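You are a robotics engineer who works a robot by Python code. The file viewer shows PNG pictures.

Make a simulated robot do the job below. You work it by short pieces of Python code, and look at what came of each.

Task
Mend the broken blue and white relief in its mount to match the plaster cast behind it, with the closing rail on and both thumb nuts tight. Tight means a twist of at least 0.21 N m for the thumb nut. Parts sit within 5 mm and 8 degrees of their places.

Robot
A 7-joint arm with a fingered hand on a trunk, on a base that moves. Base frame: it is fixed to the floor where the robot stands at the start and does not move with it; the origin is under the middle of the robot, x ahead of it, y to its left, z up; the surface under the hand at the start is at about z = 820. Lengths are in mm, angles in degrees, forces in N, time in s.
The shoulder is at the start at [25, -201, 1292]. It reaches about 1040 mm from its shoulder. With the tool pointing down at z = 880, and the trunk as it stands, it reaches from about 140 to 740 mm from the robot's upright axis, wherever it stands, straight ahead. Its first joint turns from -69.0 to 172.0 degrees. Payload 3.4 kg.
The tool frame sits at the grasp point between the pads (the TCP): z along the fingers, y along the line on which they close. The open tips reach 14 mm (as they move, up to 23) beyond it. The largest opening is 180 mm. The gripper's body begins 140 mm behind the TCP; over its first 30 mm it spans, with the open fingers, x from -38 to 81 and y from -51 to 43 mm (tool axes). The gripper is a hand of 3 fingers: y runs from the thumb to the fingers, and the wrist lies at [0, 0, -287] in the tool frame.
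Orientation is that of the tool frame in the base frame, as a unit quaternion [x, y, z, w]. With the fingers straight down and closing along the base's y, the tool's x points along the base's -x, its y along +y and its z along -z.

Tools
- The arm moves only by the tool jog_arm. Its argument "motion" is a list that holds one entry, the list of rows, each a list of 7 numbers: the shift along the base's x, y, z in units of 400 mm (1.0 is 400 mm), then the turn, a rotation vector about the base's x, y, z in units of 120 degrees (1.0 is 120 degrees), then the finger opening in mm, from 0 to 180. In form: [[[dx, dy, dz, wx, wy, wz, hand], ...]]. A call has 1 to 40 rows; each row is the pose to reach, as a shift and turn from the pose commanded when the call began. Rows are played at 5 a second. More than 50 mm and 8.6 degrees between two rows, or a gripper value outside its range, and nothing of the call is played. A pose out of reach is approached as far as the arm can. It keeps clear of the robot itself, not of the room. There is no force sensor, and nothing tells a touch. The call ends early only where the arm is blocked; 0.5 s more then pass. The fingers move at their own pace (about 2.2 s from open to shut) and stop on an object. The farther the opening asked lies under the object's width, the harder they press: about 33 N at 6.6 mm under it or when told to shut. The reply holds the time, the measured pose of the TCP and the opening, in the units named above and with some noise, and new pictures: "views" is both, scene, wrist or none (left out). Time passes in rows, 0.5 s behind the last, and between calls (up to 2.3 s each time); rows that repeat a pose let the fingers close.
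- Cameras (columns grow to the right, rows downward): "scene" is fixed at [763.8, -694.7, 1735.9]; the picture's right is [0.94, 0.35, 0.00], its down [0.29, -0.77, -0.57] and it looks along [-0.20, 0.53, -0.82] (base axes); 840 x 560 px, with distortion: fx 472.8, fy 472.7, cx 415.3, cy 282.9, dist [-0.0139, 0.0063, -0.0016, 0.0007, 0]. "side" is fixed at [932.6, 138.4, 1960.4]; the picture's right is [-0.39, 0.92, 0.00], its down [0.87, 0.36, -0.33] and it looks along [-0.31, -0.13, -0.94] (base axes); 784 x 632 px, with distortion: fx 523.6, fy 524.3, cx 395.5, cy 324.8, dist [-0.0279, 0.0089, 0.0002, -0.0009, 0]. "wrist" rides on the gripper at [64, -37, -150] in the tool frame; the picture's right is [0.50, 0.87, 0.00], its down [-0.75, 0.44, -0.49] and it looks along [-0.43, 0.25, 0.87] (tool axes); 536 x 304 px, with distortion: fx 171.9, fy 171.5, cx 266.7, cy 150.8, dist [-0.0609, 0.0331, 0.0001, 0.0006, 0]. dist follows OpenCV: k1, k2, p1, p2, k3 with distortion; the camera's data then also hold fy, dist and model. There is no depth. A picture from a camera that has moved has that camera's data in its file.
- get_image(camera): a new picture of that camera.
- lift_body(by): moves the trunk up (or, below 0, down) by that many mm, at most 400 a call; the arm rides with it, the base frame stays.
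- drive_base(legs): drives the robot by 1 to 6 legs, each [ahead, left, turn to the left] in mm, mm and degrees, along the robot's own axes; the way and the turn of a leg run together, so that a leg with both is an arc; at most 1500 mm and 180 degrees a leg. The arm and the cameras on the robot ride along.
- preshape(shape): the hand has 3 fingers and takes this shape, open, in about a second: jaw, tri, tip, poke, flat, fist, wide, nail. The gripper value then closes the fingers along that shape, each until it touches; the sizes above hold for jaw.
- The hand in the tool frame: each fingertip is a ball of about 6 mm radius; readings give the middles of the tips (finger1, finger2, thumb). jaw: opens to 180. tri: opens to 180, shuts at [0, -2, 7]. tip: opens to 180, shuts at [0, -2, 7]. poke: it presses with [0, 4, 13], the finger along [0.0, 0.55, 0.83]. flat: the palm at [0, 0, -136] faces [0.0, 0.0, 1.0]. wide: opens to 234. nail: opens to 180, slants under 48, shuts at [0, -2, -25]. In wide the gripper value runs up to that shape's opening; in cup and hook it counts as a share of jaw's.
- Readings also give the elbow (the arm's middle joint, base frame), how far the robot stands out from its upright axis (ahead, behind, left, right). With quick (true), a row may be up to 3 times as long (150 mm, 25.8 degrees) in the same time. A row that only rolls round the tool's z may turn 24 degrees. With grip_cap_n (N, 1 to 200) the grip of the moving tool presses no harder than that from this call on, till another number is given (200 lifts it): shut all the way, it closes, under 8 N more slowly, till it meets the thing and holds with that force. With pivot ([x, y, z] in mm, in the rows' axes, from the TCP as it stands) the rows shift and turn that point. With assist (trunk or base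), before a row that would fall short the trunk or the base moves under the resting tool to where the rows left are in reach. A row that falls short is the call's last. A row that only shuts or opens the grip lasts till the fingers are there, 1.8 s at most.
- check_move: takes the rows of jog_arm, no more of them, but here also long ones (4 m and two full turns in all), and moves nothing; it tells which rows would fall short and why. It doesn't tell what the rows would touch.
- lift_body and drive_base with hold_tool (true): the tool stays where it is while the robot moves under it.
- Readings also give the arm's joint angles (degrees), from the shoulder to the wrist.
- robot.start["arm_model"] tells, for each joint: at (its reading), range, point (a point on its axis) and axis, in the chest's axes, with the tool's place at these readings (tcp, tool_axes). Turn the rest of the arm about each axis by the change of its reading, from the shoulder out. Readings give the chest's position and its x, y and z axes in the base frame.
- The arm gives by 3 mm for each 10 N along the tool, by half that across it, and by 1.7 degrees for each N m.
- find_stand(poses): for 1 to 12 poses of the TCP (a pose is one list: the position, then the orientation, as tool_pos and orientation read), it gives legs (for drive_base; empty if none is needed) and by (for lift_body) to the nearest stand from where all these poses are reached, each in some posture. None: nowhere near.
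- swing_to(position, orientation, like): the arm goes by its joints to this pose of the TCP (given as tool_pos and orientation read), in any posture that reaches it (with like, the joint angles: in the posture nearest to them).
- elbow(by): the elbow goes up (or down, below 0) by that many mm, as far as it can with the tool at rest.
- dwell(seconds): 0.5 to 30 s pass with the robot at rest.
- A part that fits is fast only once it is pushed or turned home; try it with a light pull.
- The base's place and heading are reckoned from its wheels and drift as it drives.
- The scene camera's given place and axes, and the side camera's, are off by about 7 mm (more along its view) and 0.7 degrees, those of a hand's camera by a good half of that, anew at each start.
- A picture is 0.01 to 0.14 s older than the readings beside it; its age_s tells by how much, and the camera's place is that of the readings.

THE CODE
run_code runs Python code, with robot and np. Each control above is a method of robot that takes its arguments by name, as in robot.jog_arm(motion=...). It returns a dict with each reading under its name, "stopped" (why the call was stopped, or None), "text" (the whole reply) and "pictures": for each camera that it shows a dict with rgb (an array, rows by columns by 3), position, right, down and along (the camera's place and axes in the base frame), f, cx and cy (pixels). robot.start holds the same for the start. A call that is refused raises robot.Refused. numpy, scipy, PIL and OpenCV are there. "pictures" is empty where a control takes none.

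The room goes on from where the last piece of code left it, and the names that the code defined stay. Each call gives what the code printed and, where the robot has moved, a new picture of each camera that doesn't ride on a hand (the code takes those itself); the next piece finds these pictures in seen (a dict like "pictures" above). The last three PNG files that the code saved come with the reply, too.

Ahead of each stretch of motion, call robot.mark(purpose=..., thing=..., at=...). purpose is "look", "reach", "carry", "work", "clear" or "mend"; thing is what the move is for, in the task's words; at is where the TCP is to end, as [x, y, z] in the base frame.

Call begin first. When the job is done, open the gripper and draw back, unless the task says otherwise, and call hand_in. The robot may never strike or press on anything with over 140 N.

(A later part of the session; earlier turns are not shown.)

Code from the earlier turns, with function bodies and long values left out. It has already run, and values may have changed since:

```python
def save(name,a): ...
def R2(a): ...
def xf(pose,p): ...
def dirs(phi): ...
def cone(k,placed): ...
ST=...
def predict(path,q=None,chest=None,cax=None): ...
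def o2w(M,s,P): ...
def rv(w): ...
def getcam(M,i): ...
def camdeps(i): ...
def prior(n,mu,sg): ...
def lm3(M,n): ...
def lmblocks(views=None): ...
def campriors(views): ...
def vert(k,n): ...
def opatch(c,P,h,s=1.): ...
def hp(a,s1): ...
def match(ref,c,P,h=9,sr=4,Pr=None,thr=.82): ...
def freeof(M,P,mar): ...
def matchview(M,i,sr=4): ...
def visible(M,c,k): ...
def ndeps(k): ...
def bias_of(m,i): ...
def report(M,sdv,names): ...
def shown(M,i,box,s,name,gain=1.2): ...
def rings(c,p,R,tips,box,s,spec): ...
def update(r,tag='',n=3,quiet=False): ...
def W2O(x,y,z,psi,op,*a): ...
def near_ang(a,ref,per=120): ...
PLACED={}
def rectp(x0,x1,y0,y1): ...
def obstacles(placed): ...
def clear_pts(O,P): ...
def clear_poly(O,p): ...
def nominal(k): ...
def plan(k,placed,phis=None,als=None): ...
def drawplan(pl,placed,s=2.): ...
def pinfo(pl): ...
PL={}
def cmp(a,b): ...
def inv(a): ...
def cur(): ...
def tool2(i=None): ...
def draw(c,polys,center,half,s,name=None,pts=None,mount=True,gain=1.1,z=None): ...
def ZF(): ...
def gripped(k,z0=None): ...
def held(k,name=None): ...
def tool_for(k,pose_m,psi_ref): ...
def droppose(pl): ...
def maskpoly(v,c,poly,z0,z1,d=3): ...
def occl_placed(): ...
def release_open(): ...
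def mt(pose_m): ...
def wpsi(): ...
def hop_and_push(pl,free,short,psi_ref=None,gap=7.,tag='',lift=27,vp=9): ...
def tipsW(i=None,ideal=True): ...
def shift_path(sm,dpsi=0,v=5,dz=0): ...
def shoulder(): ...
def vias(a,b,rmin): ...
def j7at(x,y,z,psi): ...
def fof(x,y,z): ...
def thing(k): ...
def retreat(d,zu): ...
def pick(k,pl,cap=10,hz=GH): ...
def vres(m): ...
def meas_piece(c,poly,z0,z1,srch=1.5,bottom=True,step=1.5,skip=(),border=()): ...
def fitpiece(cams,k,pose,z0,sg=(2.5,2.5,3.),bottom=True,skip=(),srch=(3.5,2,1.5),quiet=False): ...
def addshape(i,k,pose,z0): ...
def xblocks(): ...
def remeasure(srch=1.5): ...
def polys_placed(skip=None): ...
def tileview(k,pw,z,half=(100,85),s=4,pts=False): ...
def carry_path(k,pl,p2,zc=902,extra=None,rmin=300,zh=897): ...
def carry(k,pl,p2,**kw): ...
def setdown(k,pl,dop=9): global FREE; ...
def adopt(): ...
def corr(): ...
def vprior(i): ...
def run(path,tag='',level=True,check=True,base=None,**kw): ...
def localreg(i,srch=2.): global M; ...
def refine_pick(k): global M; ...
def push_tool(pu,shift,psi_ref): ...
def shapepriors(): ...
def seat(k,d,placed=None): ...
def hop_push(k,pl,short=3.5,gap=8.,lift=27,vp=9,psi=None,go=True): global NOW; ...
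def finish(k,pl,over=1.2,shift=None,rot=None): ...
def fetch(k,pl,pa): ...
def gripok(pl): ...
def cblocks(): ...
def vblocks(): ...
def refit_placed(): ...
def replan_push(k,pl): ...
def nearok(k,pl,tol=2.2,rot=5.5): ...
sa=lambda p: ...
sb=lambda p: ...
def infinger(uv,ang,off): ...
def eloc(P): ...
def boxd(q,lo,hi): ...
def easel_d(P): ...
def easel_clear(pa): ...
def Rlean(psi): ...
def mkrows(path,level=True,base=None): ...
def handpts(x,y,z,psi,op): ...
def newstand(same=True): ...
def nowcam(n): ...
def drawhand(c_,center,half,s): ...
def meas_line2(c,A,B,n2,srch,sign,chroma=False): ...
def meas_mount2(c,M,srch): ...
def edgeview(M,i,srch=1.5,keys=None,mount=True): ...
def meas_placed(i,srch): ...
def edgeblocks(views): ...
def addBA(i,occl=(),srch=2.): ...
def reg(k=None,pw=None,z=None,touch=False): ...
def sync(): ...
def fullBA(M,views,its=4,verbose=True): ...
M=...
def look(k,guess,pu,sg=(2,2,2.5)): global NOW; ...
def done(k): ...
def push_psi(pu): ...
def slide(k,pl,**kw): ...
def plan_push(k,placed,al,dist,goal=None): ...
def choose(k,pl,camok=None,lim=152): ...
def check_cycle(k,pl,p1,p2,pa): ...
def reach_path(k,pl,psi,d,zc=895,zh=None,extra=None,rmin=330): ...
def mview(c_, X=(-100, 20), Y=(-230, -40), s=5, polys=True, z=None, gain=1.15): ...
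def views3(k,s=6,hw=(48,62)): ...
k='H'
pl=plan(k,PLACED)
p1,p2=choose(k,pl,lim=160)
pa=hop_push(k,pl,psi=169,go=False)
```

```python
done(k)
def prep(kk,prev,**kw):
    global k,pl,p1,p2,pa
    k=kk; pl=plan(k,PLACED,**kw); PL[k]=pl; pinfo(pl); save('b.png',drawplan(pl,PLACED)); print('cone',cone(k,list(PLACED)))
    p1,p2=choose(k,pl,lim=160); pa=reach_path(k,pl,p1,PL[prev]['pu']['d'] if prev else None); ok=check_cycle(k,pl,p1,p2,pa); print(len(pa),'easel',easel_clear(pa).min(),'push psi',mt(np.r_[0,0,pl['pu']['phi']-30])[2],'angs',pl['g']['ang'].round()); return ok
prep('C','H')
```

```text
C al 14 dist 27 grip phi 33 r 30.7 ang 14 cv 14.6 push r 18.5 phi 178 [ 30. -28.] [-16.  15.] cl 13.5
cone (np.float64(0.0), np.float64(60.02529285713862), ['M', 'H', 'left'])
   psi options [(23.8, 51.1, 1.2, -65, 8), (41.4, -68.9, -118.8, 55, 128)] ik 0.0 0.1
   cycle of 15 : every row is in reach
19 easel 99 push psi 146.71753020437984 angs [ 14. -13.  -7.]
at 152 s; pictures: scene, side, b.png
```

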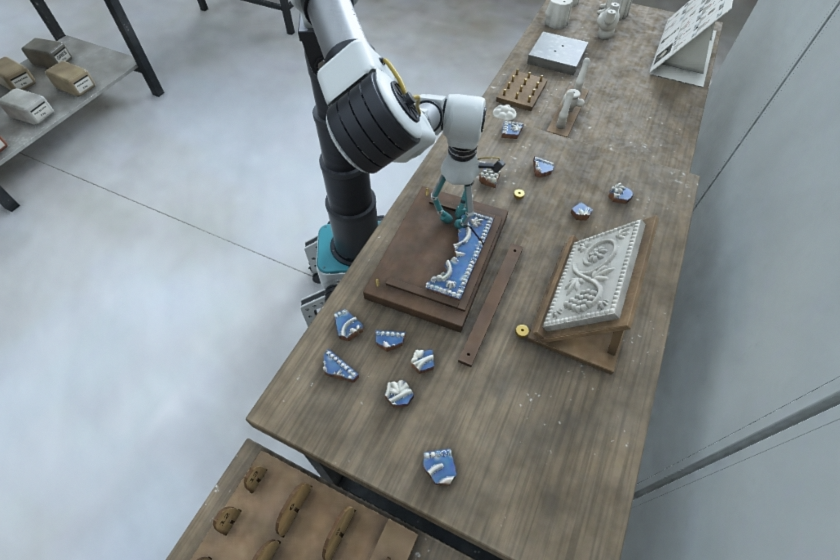

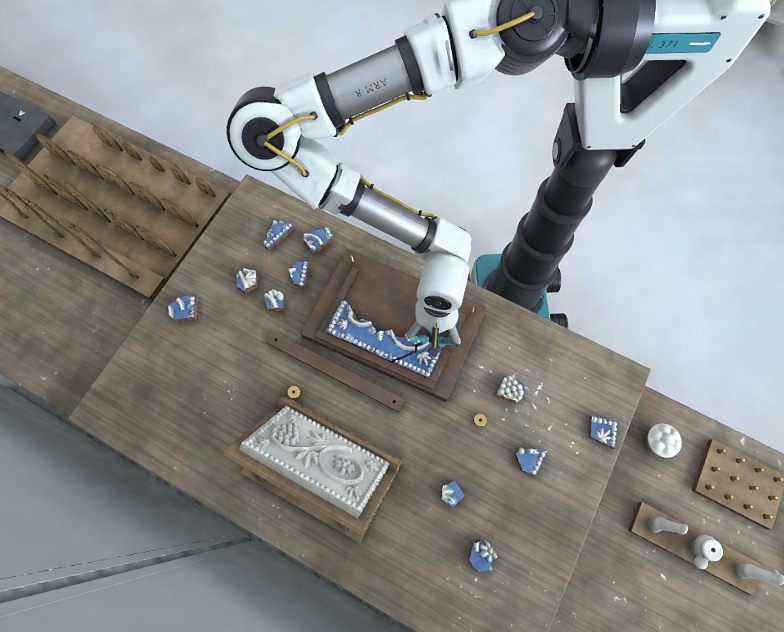

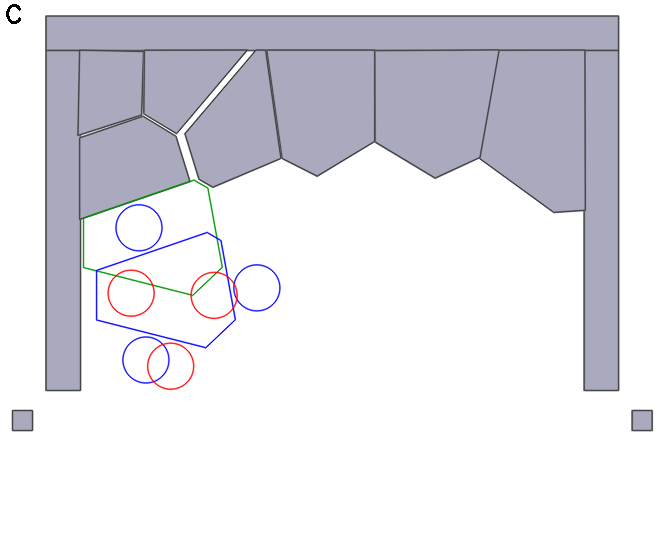

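```python
STUDS=[np.array([482,137.]),np.array([473,-167.])]
def stud_clear(pa):
    s=ST['stand']; P=np.vstack([np.r_[ST['pos'],ST['psi'],ST['open']],pa]); c=99
    for a,b in zip(P,P[1:]):
        for t in np.linspace(0,1,8):
            p=a+(b-a)*t; w=o2w(M,s,p[:3]); T=w[:2]+(p[4]/2+6+4)*dirs(p[3]+M['st%d'%s][2]+30)
            for S in STUDS:
                dxy=np.linalg.norm(T-S,axis=1).min()-11.5-3; dz=w[2]-13.6-876; c=min(c,np.hypot(max(dxy,0),max(dz,0)) if max(dxy,dz)>0 else max(dxy,dz))
    return c
print(stud_clear(pa))
if stud_clear(pa)>6:
    t1=fetch(k,pl,pa); print(gripok(pl)); save('a.png',t1)
    if gripok(pl):
        print('stud',stud_clear(carry_path(k,pl,p2)[0]))
        if stud_clear(carry_path(k,pl,p2)[0])>6:
            t2=carry(k,pl,p2); t3=setdown(k,pl); save('b.png',np.hstack([t2,t3]))
```

```text
-0.21961627175471676
at 152 s; pictures: none, as the robot has not moved
```

```python
a=tool2()[0][:2]; c=xf(M['p'+k],pl['g']['c']); print(a,c,vias(a,c,330))
ex=[(np.r_[a+(c-a)*.25+[8,0],903],.27),(np.r_[a+(c-a)*.8,906],.85)]
pa=reach_path(k,pl,p1,PL['H']['pu']['d'],extra=ex); print(len(pa),stud_clear(pa),check_cycle(k,pl,p1,p2,pa)); print(pa.round(0))
```

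```text
[578.40571351  75.77987307] [ 447.81385918 -276.98939965] [(array([582.79638269, -46.78831826]), np.float64(0.3))]
   cycle of 15 : every row is in reach
19 9.661101417881982 True
[[ 578.   78.  869.  167.   13.]
 [ 575.   78.  880.  167.   13.]
 [ 571.   64.  896.  162.   21.]
 [ 566.   43.  898.  155.   33.]
 [ 562.   21.  900.  147.   45.]
 [ 557.   -0.  902.  139.   57.]
 [ 550.  -22.  903.  131.   62.]
 [ 541.  -44.  904.  124.   62.]
 [ 532.  -66.  904.  116.   62.]
 [ 523.  -89.  904.  108.   62.]
 [ 513. -111.  905.  100.   62.]
 [ 504. -133.  905.   93.   62.]
 [ 495. -155.  905.   85.   62.]
 [ 486. -177.  906.   77.   62.]
 [ 476. -200.  905.   69.   62.]
 [ 465. -229.  896.   62.   62.]
 [ 456. -253.  887.   56.   62.]
 [ 451. -267.  881.   52.   62.]
 [ 448. -273.  878.   51.   62.]]
at 152 s; pictures: scene, side
```

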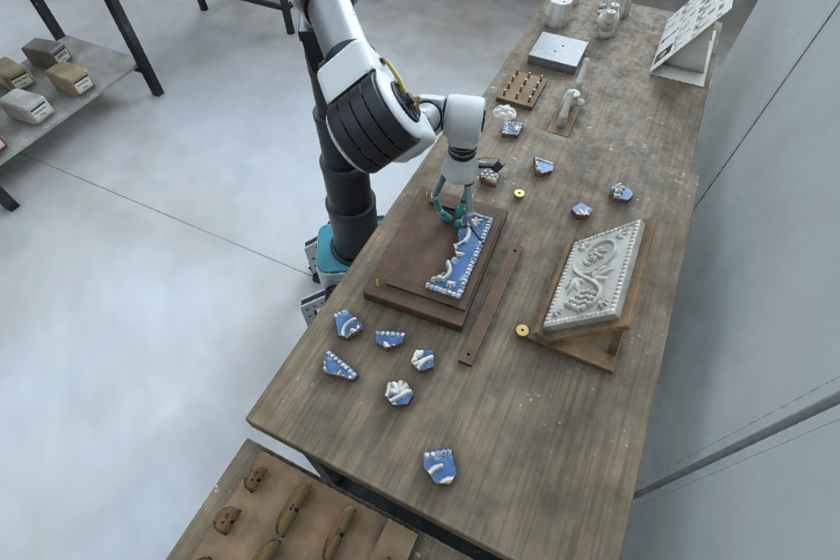

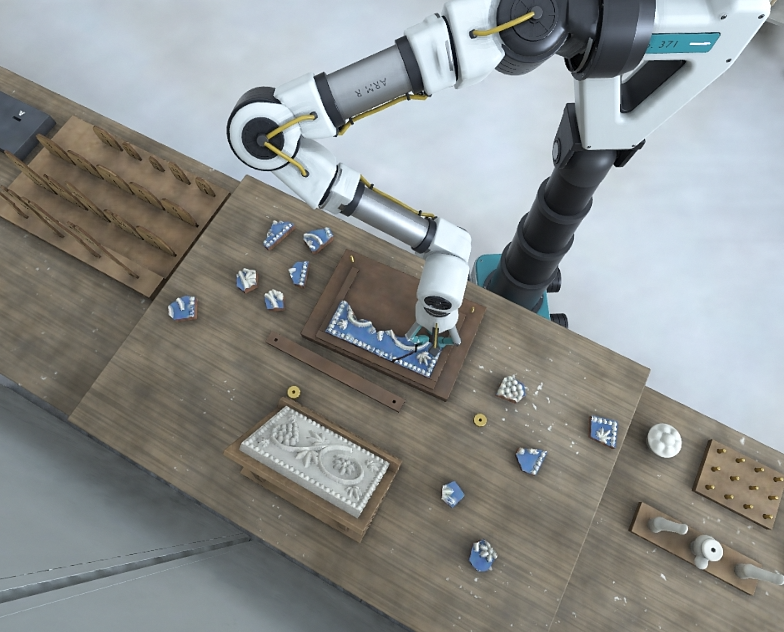

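```python
def retreat(d,zu):
    t0_,z0_=tool2(); b=t0_[:2]-R2(M['mount'][2])@d*4; return [W2O(*b,z0_+1,wpsi(),ST['open'],9),W2O(*(b-R2(M['mount'][2])@d*4),zu+3,wpsi(),ST['open'],15)]
pa=reach_path(k,pl,p1,PL['H']['pu']['d'],extra=ex); print(pa[:5].round(),stud_clear(pa))
t1=fetch(k,pl,pa); print(gripok(pl)); save('a.png',t1)
if gripok(pl):
    sc=stud_clear(carry_path(k,pl,p2,zc=906)[0]); print('stud',sc)
    if sc>8:
        t2=carry(k,pl,p2,zc=906); t3=setdown(k,pl); save('b.png',np.hstack([t2,t3]))
```

```text
[[578.  78. 869. 167.  13.]
 [576.  78. 877. 167.  13.]
 [573.  75. 893. 166.  15.]
 [568.  54. 899. 158.  27.]
 [564.  31. 901. 150.  39.]] 9.58472721401844
[53 over C] t=156.5 rows 19 [ 447.7 -274.3  878.3] psi 50.9 err [-0.8 -0.8 -0.1] 0.08 tilt [-0.4 -0.2] w 61.4 q [59, 120, -134, 124, 47, -26, -92]  
   pick view (1, (206, 22), 0) v [ 0.78  0.34 -0.01 -0.36 -0.13  0.04] shard moved [ 0.27 -0.05  0.22] sd [0.07 0.06 0.19]
[54 C gripped] t=160.0 rows 8 [ 450.4 -273.5  836.9] psi 51.0 err [1.7 0.  0.4] -0.05 tilt [-0.2  0.6] w 44.1 q [69, 116, -144, 118, 43, -24, -89]  
   fit C n [[11, 11, 0, 0, 12, 4]] d [-0.36  1.18 -0.16] sd [0.21 0.18 0.41]
   r pred 30.7, tips [28.6 28.  27.4] dz 16.7
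True
stud 11.744670860798504
[55 C over mount] t=164.0 rows 14 [547.2  62.6 897.5] psi 1.4 err [0.1 1.6 0.5] 0.31 tilt [-0.1  0. ] w 44.1 q [62, 82, -119, 141, 37, -62, 8]  
   reg (11, (9, 64), 19) [ 0.03 -0.13 -0.31 -0.11  0.12 -0.09]
   fit C n [[12, 2, 0, 0, 12, 3]] d [ 0.13  0.3  -0.44] sd [0.12 0.3  0.41]
[56 C set down] t=166.2 rows 7 [546.5  60.1 864.4] psi 1.3 err [-0.5 -0.6 -0.3] -0.2 tilt [-0. -0.] w 52.7 q [58, 79, -120, 137, 34, -59, 10]  
   reg (7, (0, 58), 32) [ 0.35  0.33 -0.   -0.05  0.18 -0.08]
   fit C n [[17, 2, 0, 1, 11, 4]] d [-0.28  1.34  0.82] sd [0.11 0.27 0.38]
   free-drop [-0.5  1.1  0.6]
at 166 s; pictures: scene, side, a.png, b.png
```

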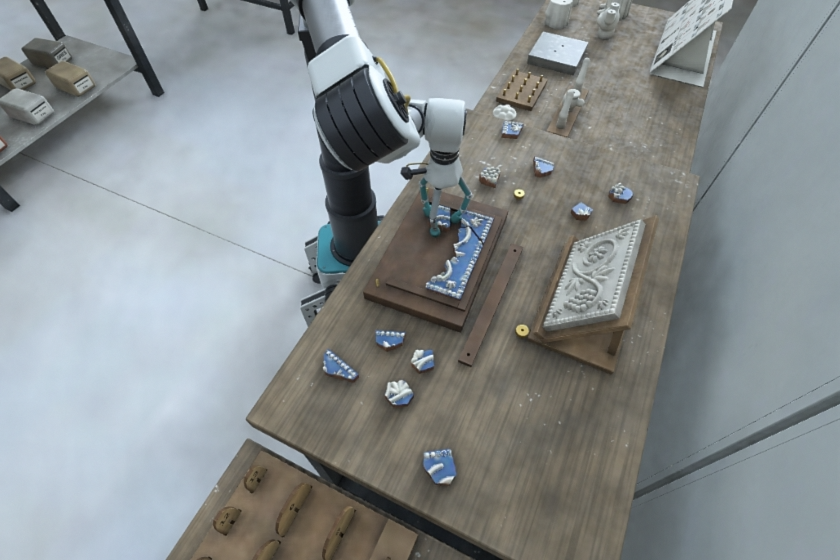

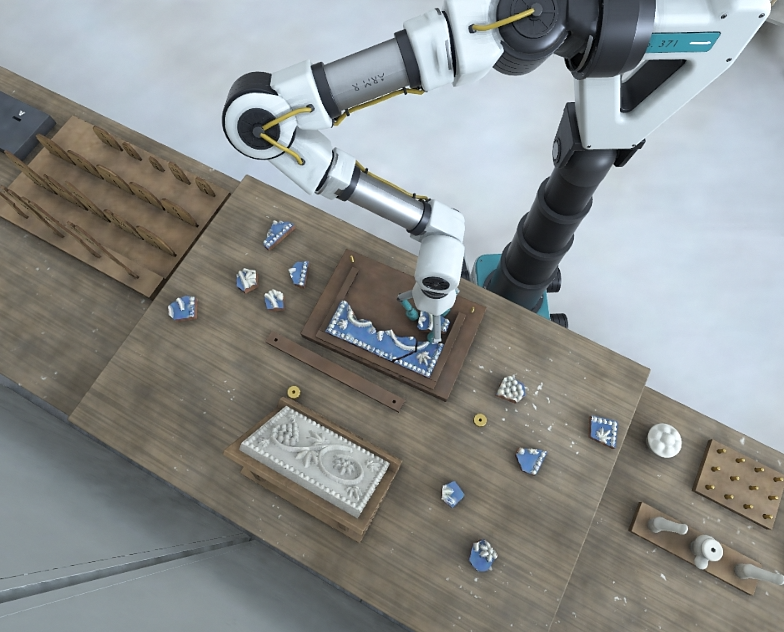

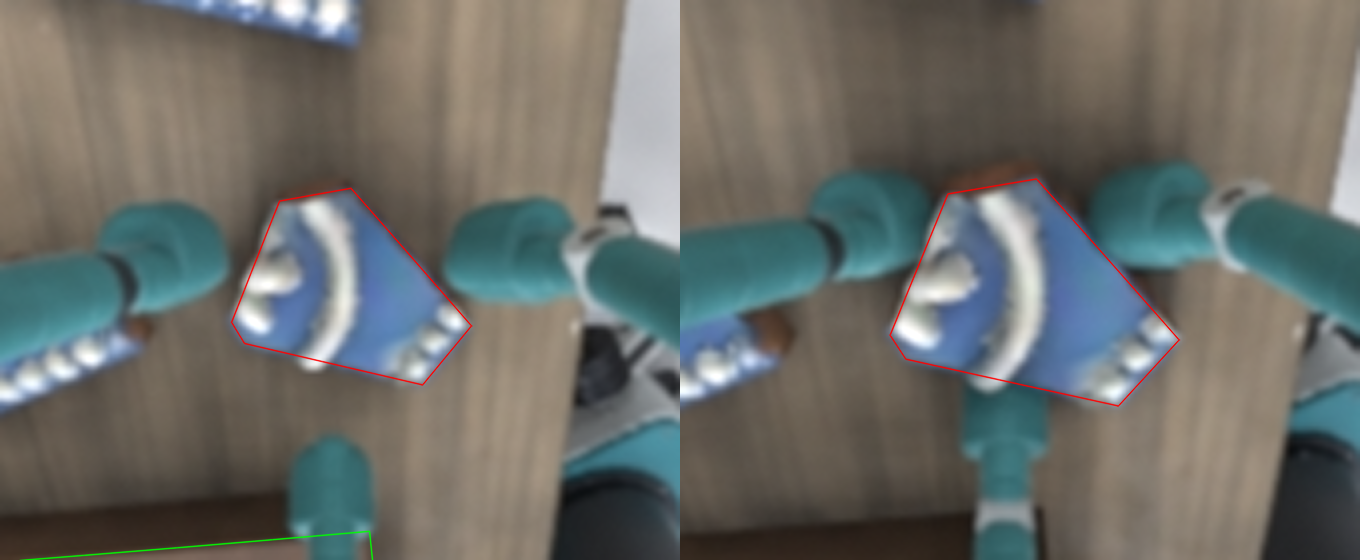

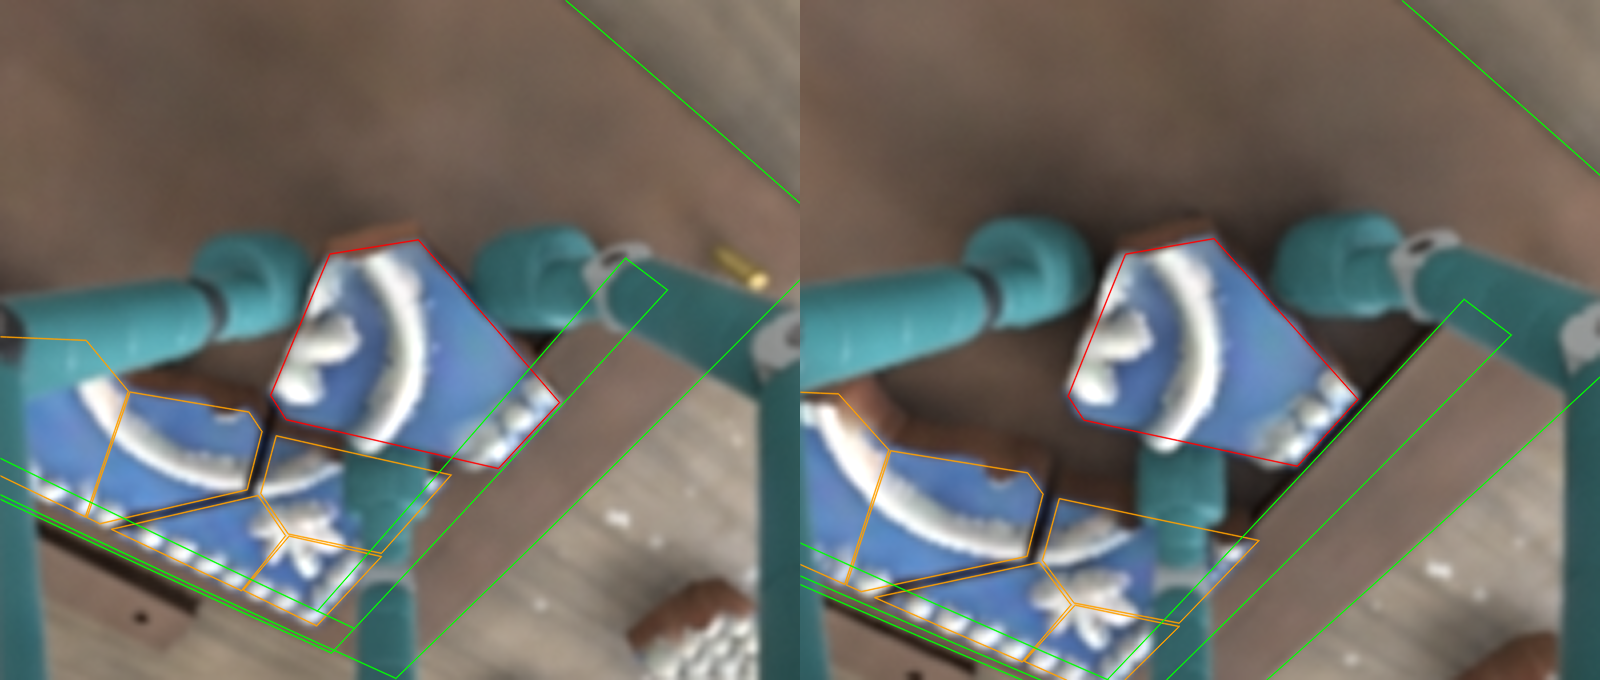

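```python
replan_push(k,pl); print(seat(k,pl['pu']['d'])-nominal(k)); t1=hop_push(k,pl,psi=27,short=2.0); print(ST['nowsd']); save('a.png',views3(k))
```

```text
C al 5 dist 28 grip phi 33 r 30.7 ang 14 cv 14.6 push r 19.6 phi 177 [ 39. -19.] [-20.  14.] cl 11.2
[ 1.03289126 -3.07047075  0.        ]
[57 C slid] t=169.4 rows 13 [533.1  67.2 868.4] psi 24.7 err [0.4 1.1 0.4] -0.15 tilt [0.1 0.1] w 27.3 q [59, 78, -123, 139, 31, -60, -10]  
   reg (5, (0, 48), 6) [-1.34 -1.02 -0.91  0.07  0.   -0.14]
   fit C n [[7, 0, 0, 0, 0, 0]] d [-1.03  0.27  1.16] sd [0.66 1.94 2.09]
   to seat [ 3.  -0.1 -1.2] vs nominal [-2.  -3.   1.2] tips [5.  8.6]
[0.65974066 1.93626508 2.08832641]
at 169 s; pictures: scene, side, a.png
```

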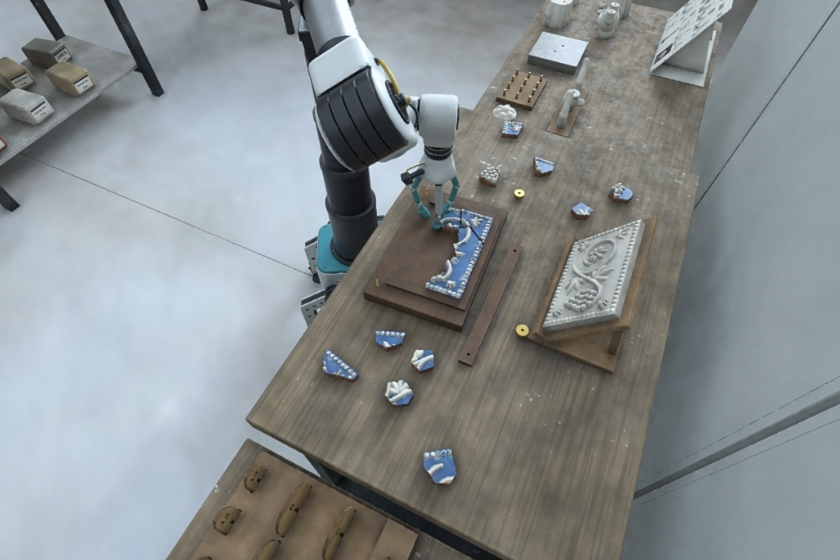

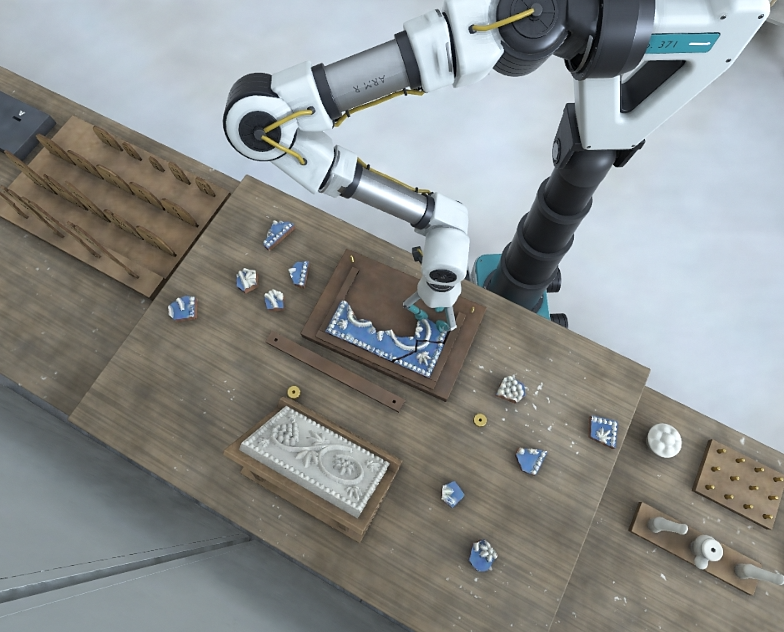

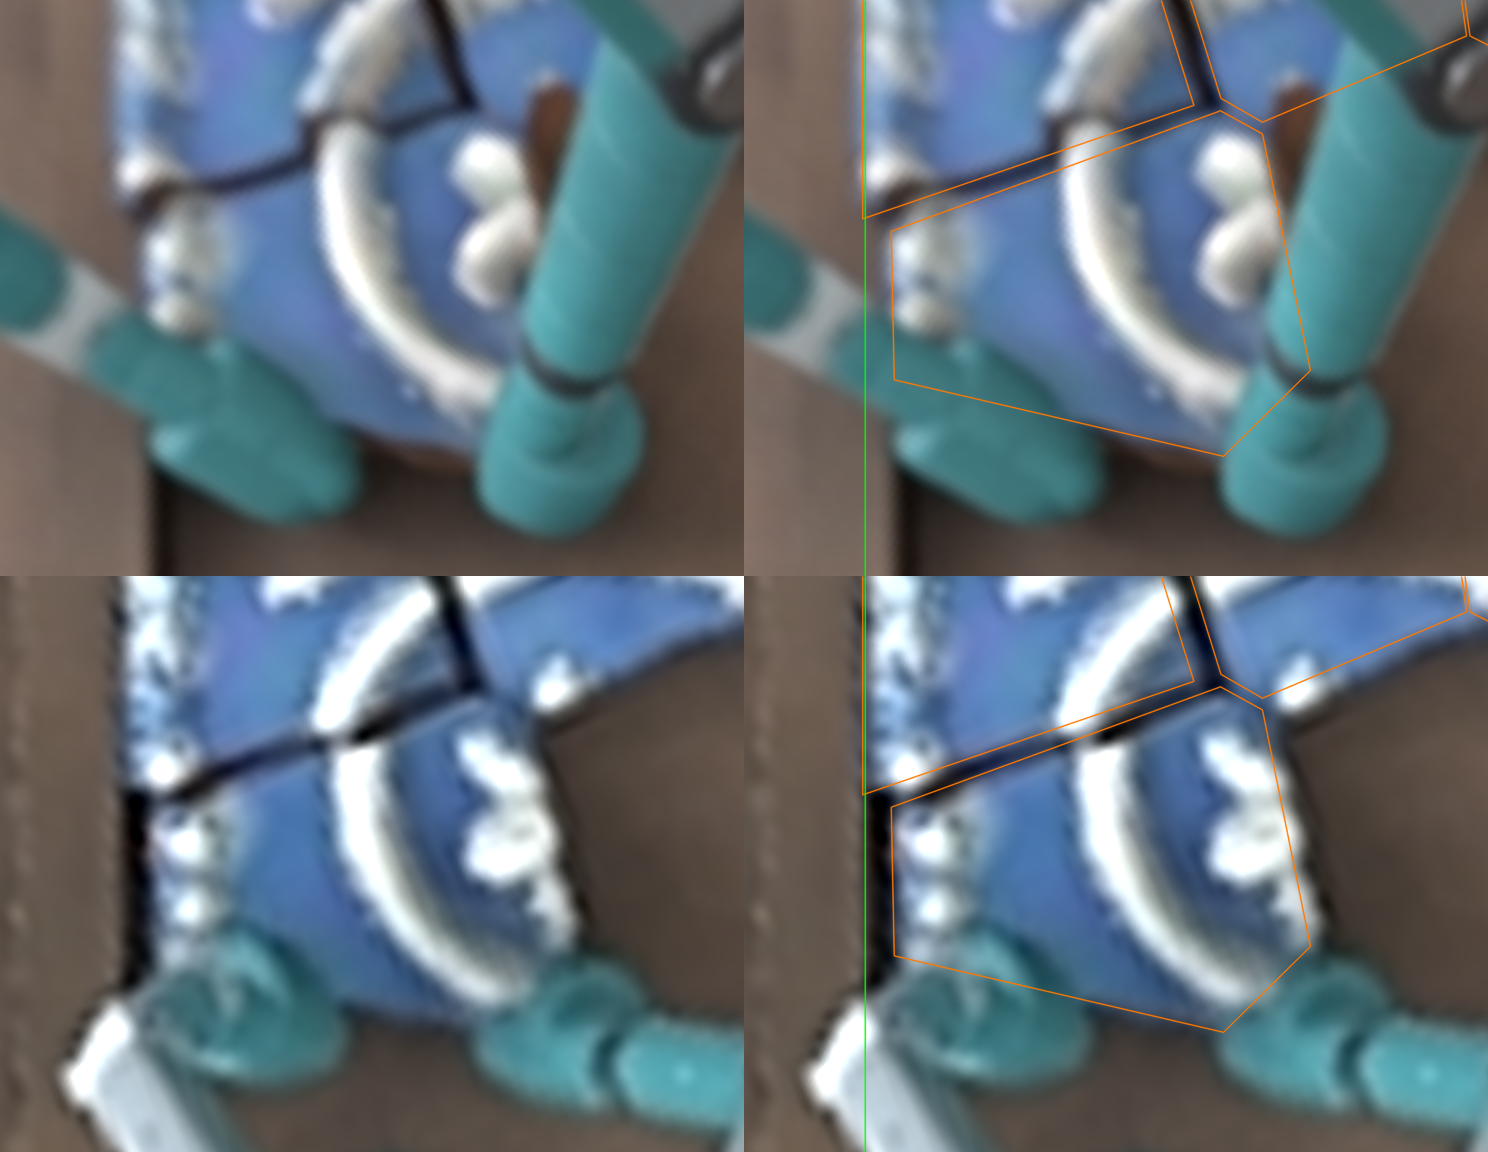

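```python
pl['pu']['d']=R2(35)@np.array([1.,0]); im=finish(k,pl,shift=(3.2,4.8),rot=0); print(ST['nowsd']); save('a.png',views3(k))
```

```text
[58 C home] t=170.3 rows 3 [534.1  69.9 868.6] psi 24.7 err [-1.  -1.   1.1] 0.13 tilt [0.  0.2] w 27.9 q [59, 78, -122, 138, 32, -60, -10]  
   reg (6, (0, 49), 6) [ 0.73  0.52 -1.27 -0.    0.   -0.18]
   fit C n [[8, 0, 0, 0, 0, 1]] d [ 1.43 -1.06  0.57] sd [0.36 0.77 1.08]
   to seat [-1.5  1.  -0.6] vs nominal [0.8 0.8 0.6] tips [4.7 8.7]
[0.35507378 0.77080987 1.07865811]
at 170 s; pictures: scene, side, a.png
```

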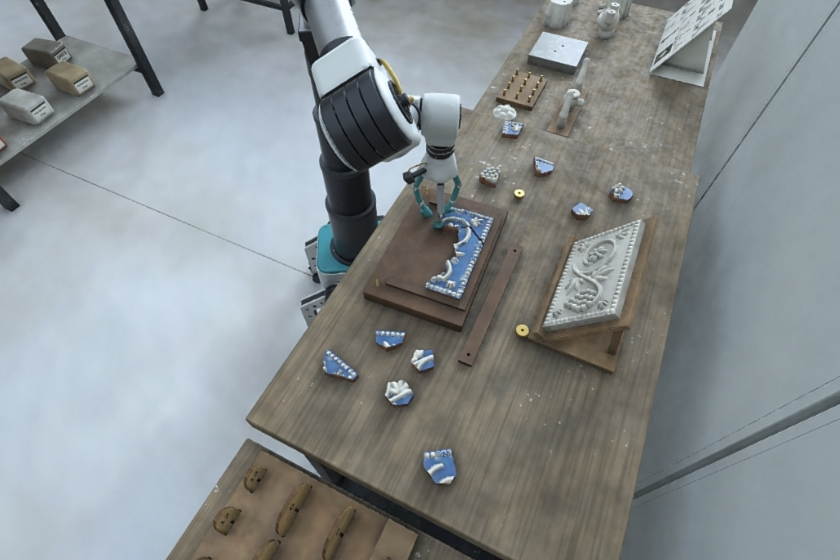

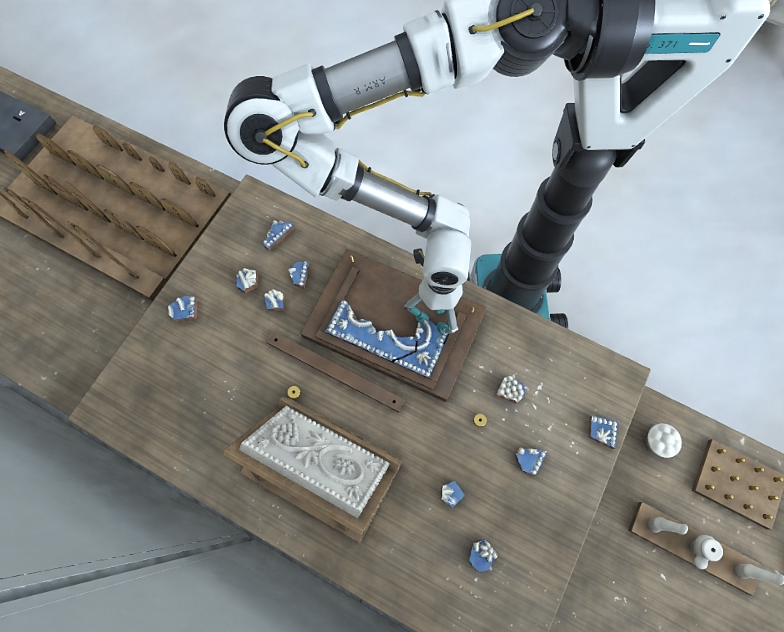

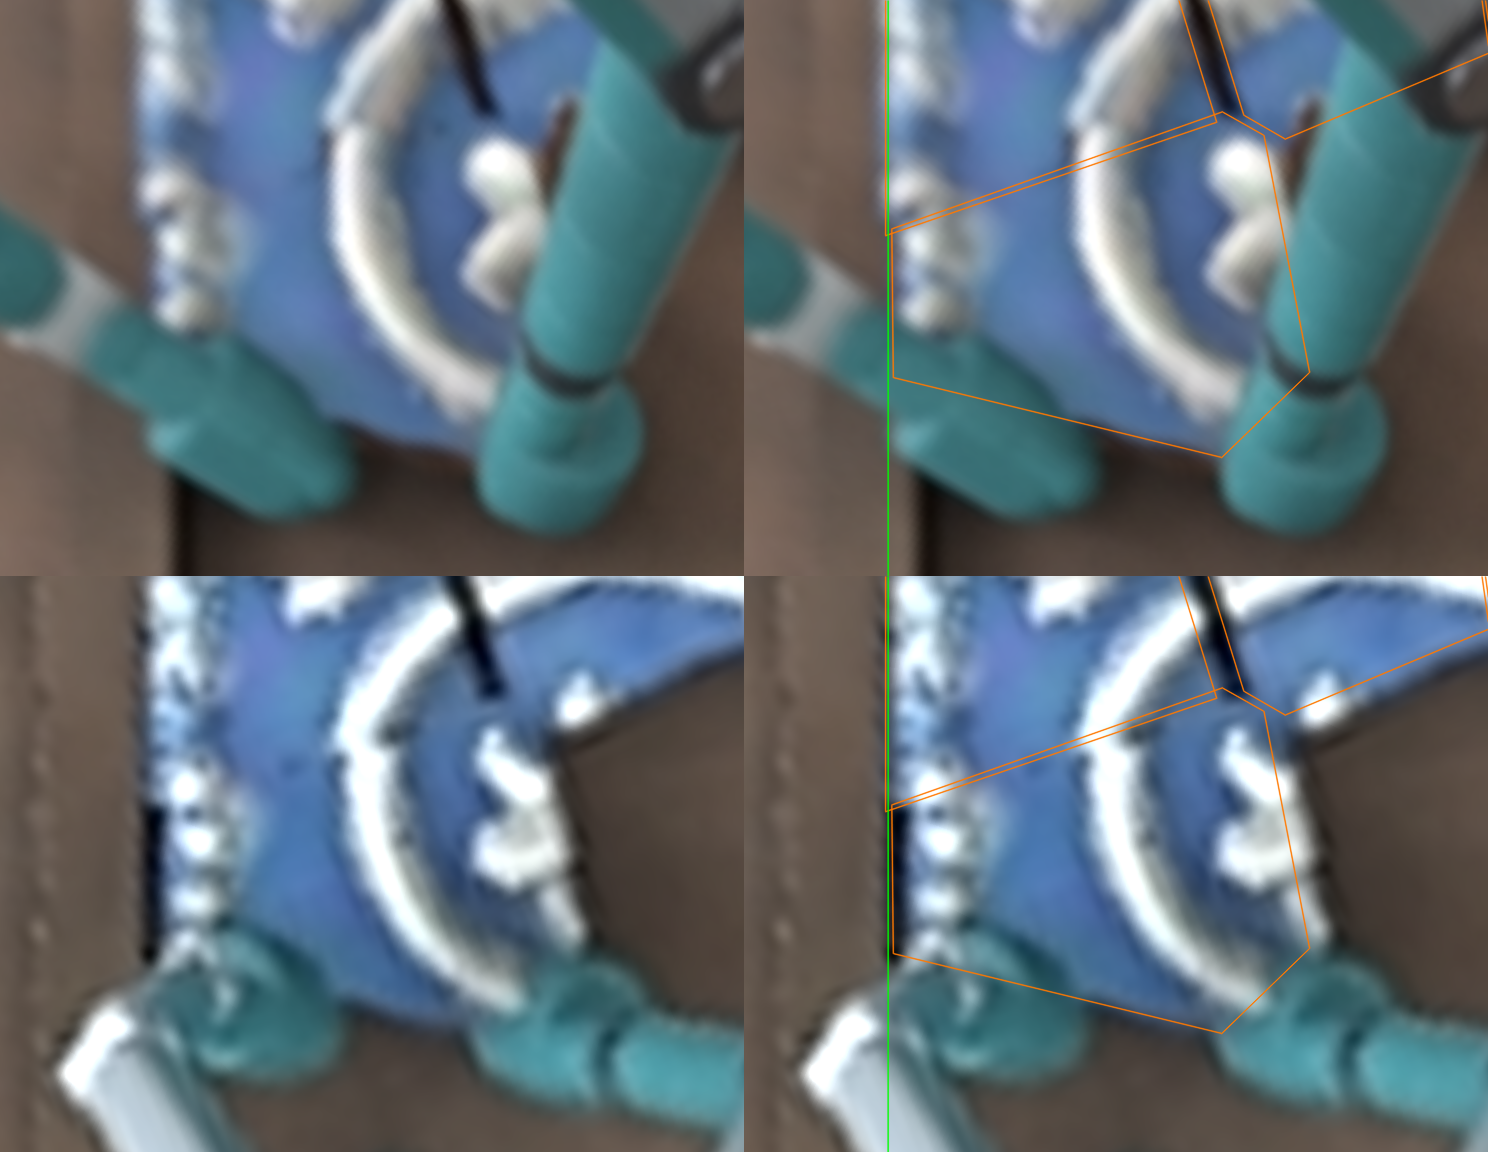

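```python
NOW=nominal(k)+np.array([0.3,-0.6,0.]); done(k)
print(robot.start['arm_model']); print(shoulder(),o2w(M,ST['stand'],shoulder()))
pp=dict(PLACED); PRE={}; ims=[]
for kk in 'RDLNGFBPOE':
    q=plan(kk,pp); PRE[kk]=q; pinfo(q); ims.append(drawplan(q,pp,1.4)); pp[kk]=nominal(kk)
    c=xf(M['p'+kk],q['g']['c']); cp=xf(mt(droppose(q)),q['g']['c']); ts=push_tool(q['pu'],-q['pu']['d']*(q['dist']+8),0); te=push_tool(q['pu'],0*q['pu']['d'],0)
    print('    pick',c.round(),'drop',cp.round(),'push',ts[:2].round(),te[:2].round(),'cone',np.round(cone(kk,[x for x in pp if x!=kk])[:2]),q['g']['ang'].round())
ims+= [np.full_like(ims[0],255)]*2
save('b.png',np.vstack([np.hstack(ims[i:i+4]) for i in(0,4,8)]))
```

```text
{'at': [86.66, 84.49, -71.04, 131.82, 99.42, -101.42, -41.86], 'range': [[-66.0, 170.0], [-23.0, 147.0], [-147.0, 147.0], [2.0, 144.0], [-164.0, 164.0], [-115.0, 115.0], [-172.0, 172.0]], 'point': [[17.8, -118.7, 1.3], [17.8, -193.6, 1.7], [28.9, -308.5, 1.7], [85.4, -573.6, 10.5], [182.2, -512.2, 39.2], [388.7, -379.6, 89.2], [389.6, -380.2, 34.2]], 'axis': [[-0.0001, -1.0, 0.0057], [-0.0567, -0.0057, -0.9984], [0.0957, -0.9954, 0.0003], [-0.2693, -0.0256, 0.9627], [0.6503, 0.7325, 0.2014], [0.7448, -0.6669, 0.0205], [0.0176, -0.0111, -0.9998]], 'slides': [False, False, False, False, False, False, False], 'tcp': [393.7, -382.8, -198.0], 'tool_axes': [[-0.9998, -0.0005, -0.0176], [-0.0003, 0.9999, -0.0111], [0.0176, -0.0111, -0.9998]]}
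[ 293.0252    69.9205  1428.04388] [ 290.89838536   65.74787605 1428.04388   ]
R al 31 dist 28 grip phi 39 r 32.8 ang 16 cv 8.1 push r 16.8 phi -147 [ 14. -37.] [-15.  15.] cl 6.0
    pick [956. 336.] drop [555.   3.] push [516. -18.] [547.  -1.] cone [10. 63.] [ 16. -14.   0.]
D al 45 dist 29 grip phi 32 r 31.3 ang 15 cv 7.7 push r 15.9 phi -137 [ 32. -14.] [-14.  15.] cl 3.7
    pick [ 611. -381.] drop [568. -59.] push [535. -88.] [562. -62.] cone [ 9. 59.] [ 0. -2. 15.]
L al 1 dist 39 grip phi 66 r 33.4 ang 18 cv 7.2 push r 18.6 phi 177 [ 49. -48.] [-14.  14.] cl 10.3
    pick [610. 283.] drop [536. -88.] push [493. -88.] [540. -89.] cone [-13.  54.] [-11.   6. -18.]
N al 14 dist 45 grip phi 86 r 34.7 ang 26 cv 8.0 push r 13.9 phi 180 [-14. -14.] [-15.  15.] cl 7.1
    pick [620. 495.] drop [479.  71.] push [430.  65.] [482.  76.] cone [ 0. 76.] [ -5.  26. -20.]
G al 38 dist 30 grip phi 117 r 36.8 ang 22 cv 8.7 push r 18.7 phi -148 [ 41. -38.] [-15.  15.] cl 12.5
    pick [ 727. -484.] drop [499.   6.] push [458. -20.] [489.   3.] cone [ 5. 83.] [ 22. -22.   4.]
F al 50 dist 50 grip phi 105 r 28.4 ang 14 cv 7.9 push r 16.8 phi -129 [ 43. -19.] [-15.  14.] cl 2.0
    pick [ 629. -297.] drop [516. -50.] push [489. -83.] [527. -40.] cone [29. 64.] [-14.  14.  11.]
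B al -26 dist 58 grip phi 22 r 27.2 ang 28 cv 17.1 push r 26.4 phi 123 [ 26. -38.] [-22.  15.] cl 1.9
    pick [ 460. -373.] drop [493. -93.] push [441. -69.] [ 499. -100.] cone [-40.   0.] [-28.  27.  -8.]
P al 17 dist 46 grip phi 92 r 27.1 ang 19 cv 9.6 push r 15.9 phi -162 [ 33. -50.] [-13.  13.] cl 2.5
    pick [869. 240.] drop [504. -70.] push [466. -79.] [518. -65.] cone [ 3. 42.] [ -2. -19.  19.]
O al -7 dist 47 grip phi 48 r 29.8 ang 12 cv 14.7 push r 12.6 phi 180 [7. 7.] [-14.  14.] cl 10.9
    pick [743. 368.] drop [469. -80.] push [423. -77.] [477. -85.] cone [-40.  26.] [ -2. -12.  -8.]
E al 0 dist 35 grip phi 33 r 28.2 ang 27 cv 8.4 push r 13.3 phi 180 [-0. -0.] [-15.  15.] cl 4.6
    pick [ 539. -278.] drop [478. -38.] push [436. -31.] [479. -32.] cone [-11.  10.] [  2. -27.  -7.]
at 170 s; pictures: b.png
```

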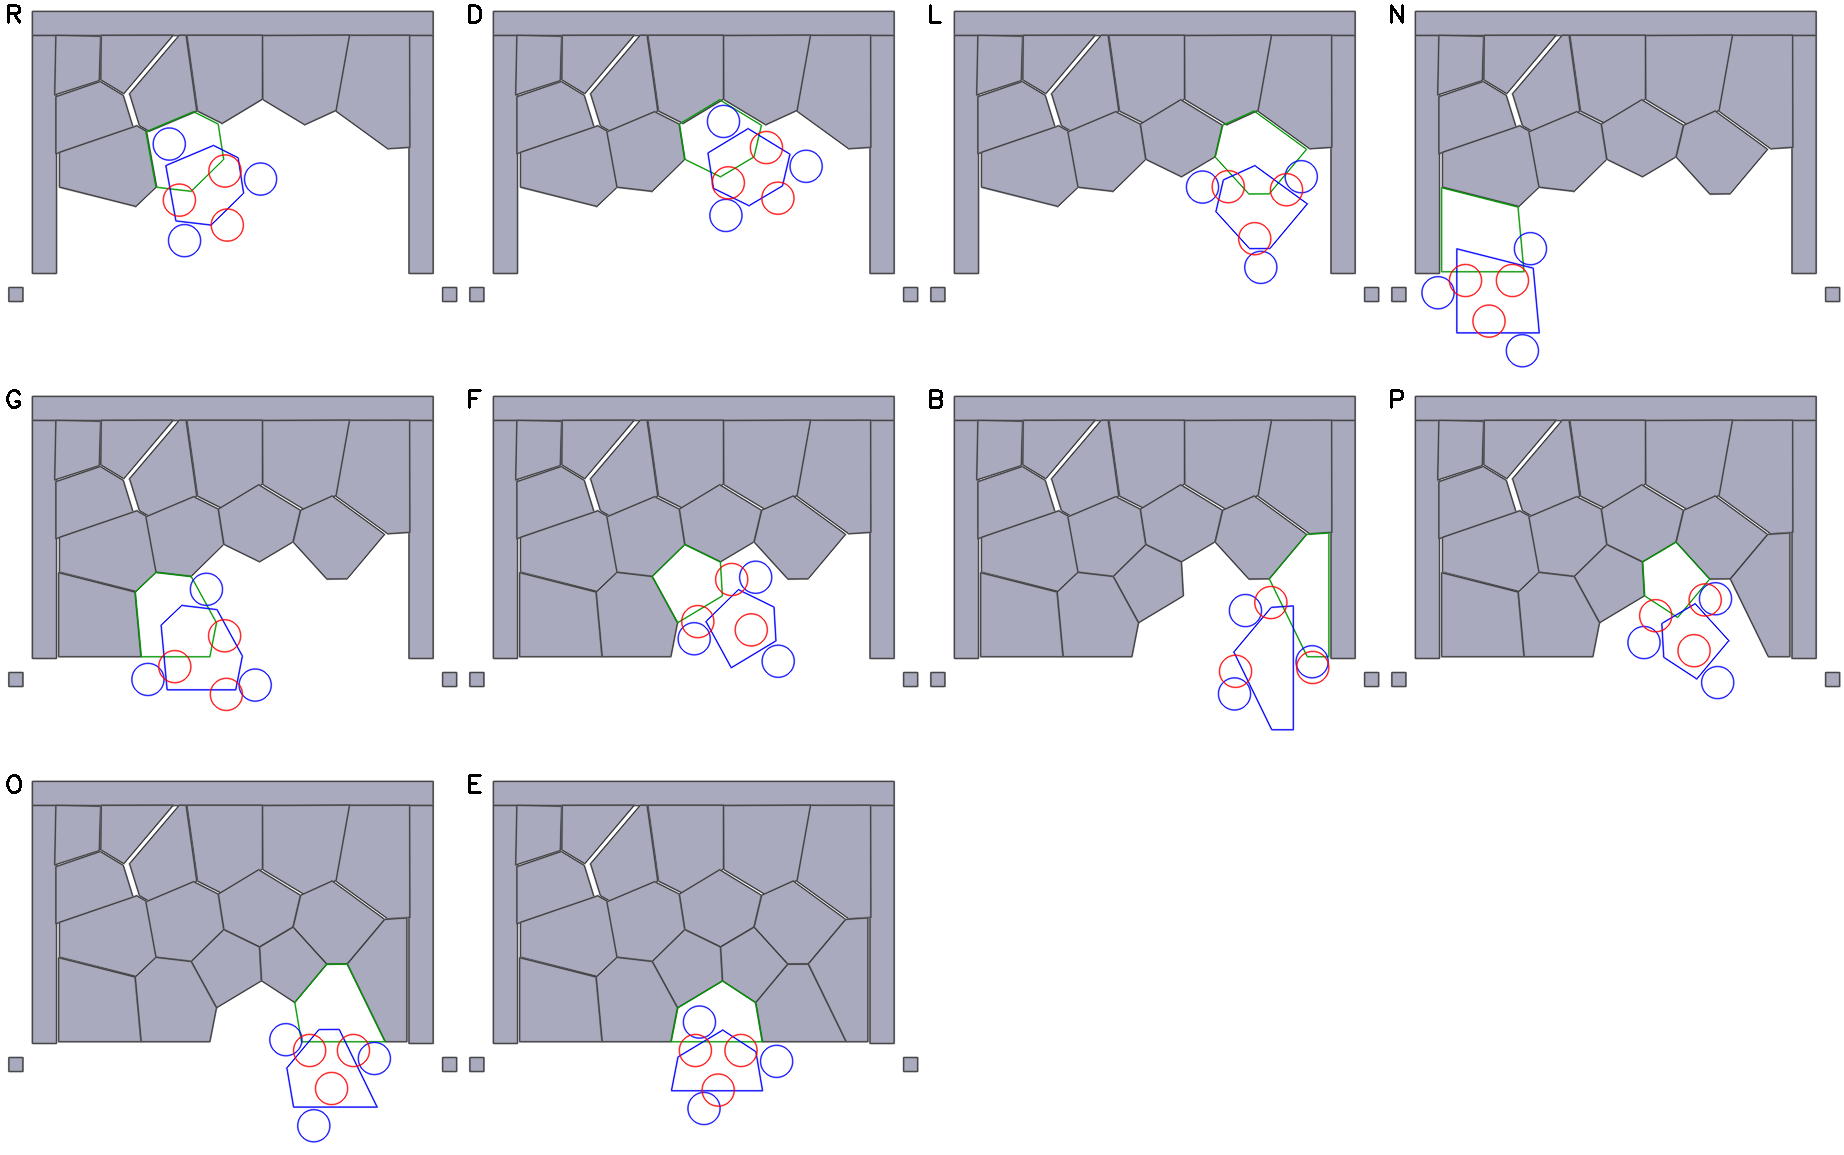

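```python
S0=o2w(M,ST['stand'],shoulder())[:2]
def eq(S,dth,x,y,z,psi,dz=0,op=30):
    q=S0+R2(-dth)@(np.array([x,y])-S); return W2O(q[0],q[1],z-dz,psi-dth,op)
def okseq(W):
    t=robot.check_move(motion=[mkrows(np.array(W),level=False)])['text']; return t
ps=wpsi()
# radial limits at present trunk
for z in(868,880,892,900,915):
    lo,hi=150,330
    for _ in range(7):
        m=(lo+hi)/2
        if 'every row' in okseq([W2O(S0[0]+280,S0[1],z,ps,30),W2O(S0[0]+m,S0[1],z,ps,30)]): hi=m
        else: lo=m
    print('z',z,'rmin',hi)
for z in(836,836+40,836+80,836+110,836+140):
    lo,hi=600,780; u=R2(22)@[1,0]
    for _ in range(7):
        m=(lo+hi)/2
        if 'every row' in okseq([W2O(*(S0+u*400),max(z,900),ps,30),W2O(*(S0+u*m),z,ps,30)]): lo=m
        else: hi=m
    print('z',z,'rmax',lo)
```

```text
z 868 rmin 151.40625
z 880 rmin 151.40625
z 892 rmin 151.40625
z 900 rmin 155.625
z 915 rmin 186.5625
z 836 rmax 694.21875
z 876 rmax 711.09375
z 916 rmax 726.5625
z 946 rmax 733.59375
z 976 rmax 742.03125
at 170 s; pictures: scene, side
```

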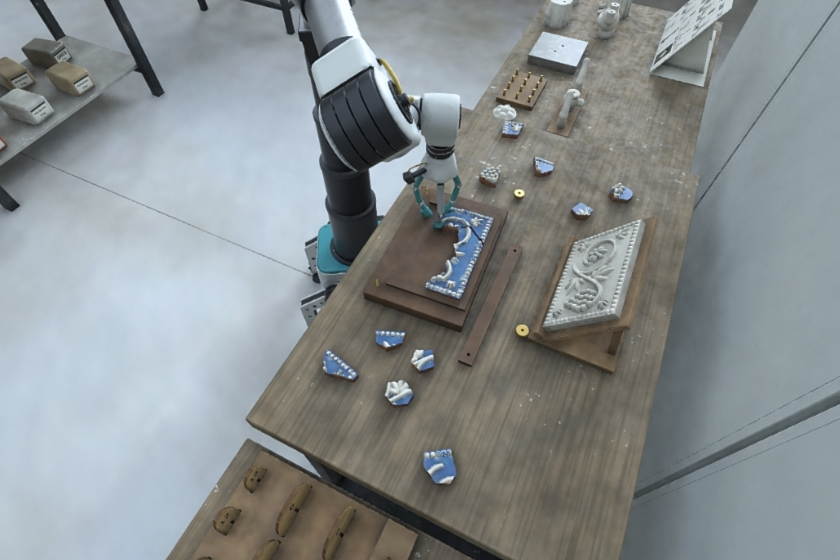

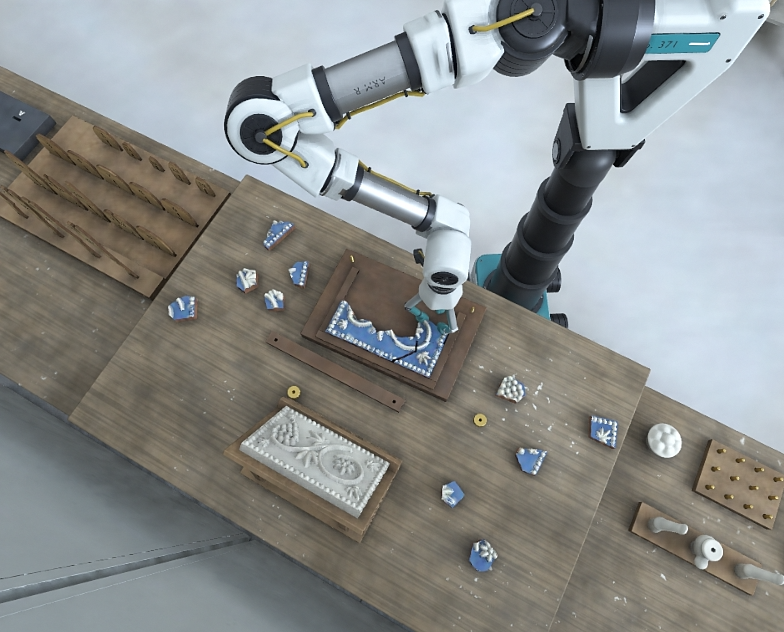

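```python
for z,m in((892,152),(892,200),(900,140),(915,170),(897,220)):
    print(z,m,okseq([W2O(S0[0]+280,S0[1],z,ps,30),W2O(S0[0]+m,S0[1],z,ps,30)]))
    print(predict(np.array([W2O(S0[0]+280,S0[1],z,ps,30),W2O(S0[0]+m,S0[1],z,ps,30)])).round(1))
print(ST['chest'],ST['pos'],ST['q'])
```

```text
892 152 every row is in reach
fingertips at the last pose, as now bent (base frame): [[428.0, 71.0, 885.0], [457.0, 85.0, 885.0], [455.0, 51.0, 885.0]]
[[  64.9   80.1 -119.4  137.7   42.2  -60.6  -17.8    0. ]
 [  68.7   76.  -147.   144.    14.1  -59.     4.9   22.4]]
892 200 every row is in reach
fingertips at the last pose, as now bent (base frame): [[476.0, 71.0, 885.0], [505.0, 85.0, 885.0], [503.0, 50.0, 885.0]]
[[  64.9   80.1 -119.4  137.7   42.2  -60.6  -17.8    0. ]
 [  78.2   77.8 -147.   144.    25.4  -59.    -2.5    5. ]]
900 140 would fall short: row 2 (row 2: the arm would meet the robot's body; short by 18.0 mm and 0.0 degrees; another posture of the arm reaches the last pose; with assist the robot looks for a place from which the rows are in reach)
fingertips at the last pose, as now bent (base frame): [[416.0, 71.0, 893.0], [445.0, 85.0, 893.0], [443.0, 51.0, 893.0]]
[[  65.6   80.8 -119.   138.7   43.1  -61.5  -18.3    0. ]
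 [  66.5   76.3 -147.   144.    11.1  -58.6    6.2   33.1]]
915 170 would fall short: row 2 (row 2: the arm would meet the robot's body; short by 9.0 mm and 0.0 degrees; another posture of the arm reaches the last pose; with assist the robot looks for a place from which the rows are in reach)
fingertips at the last pose, as now bent (base frame): [[446.0, 71.0, 908.0], [475.0, 85.0, 908.0], [473.0, 50.0, 908.0]]
[[  67.    82.2 -118.2  140.6   44.8  -63.1  -19.3    0. ]
 [  75.2   78.2 -147.   144.    22.6  -57.6   -1.5   37.5]]
897 220 every row is in reach
fingertips at the last pose, as now bent (base frame): [[496.0, 71.0, 890.0], [525.0, 85.0, 890.0], [523.0, 50.0, 890.0]]
[[  65.4   80.6 -119.2  138.3   42.7  -61.2  -18.1    0. ]
 [  75.8   79.8 -140.   144.    30.4  -60.5   -7.3    0.7]]
[ 196.   238.4 1427.4] [534.87745688  70.36672807 867.34995412] [  59.3   77.8 -122.4  138.5   32.   -60.   -10. ]
at 170 s; pictures: scene, side
```

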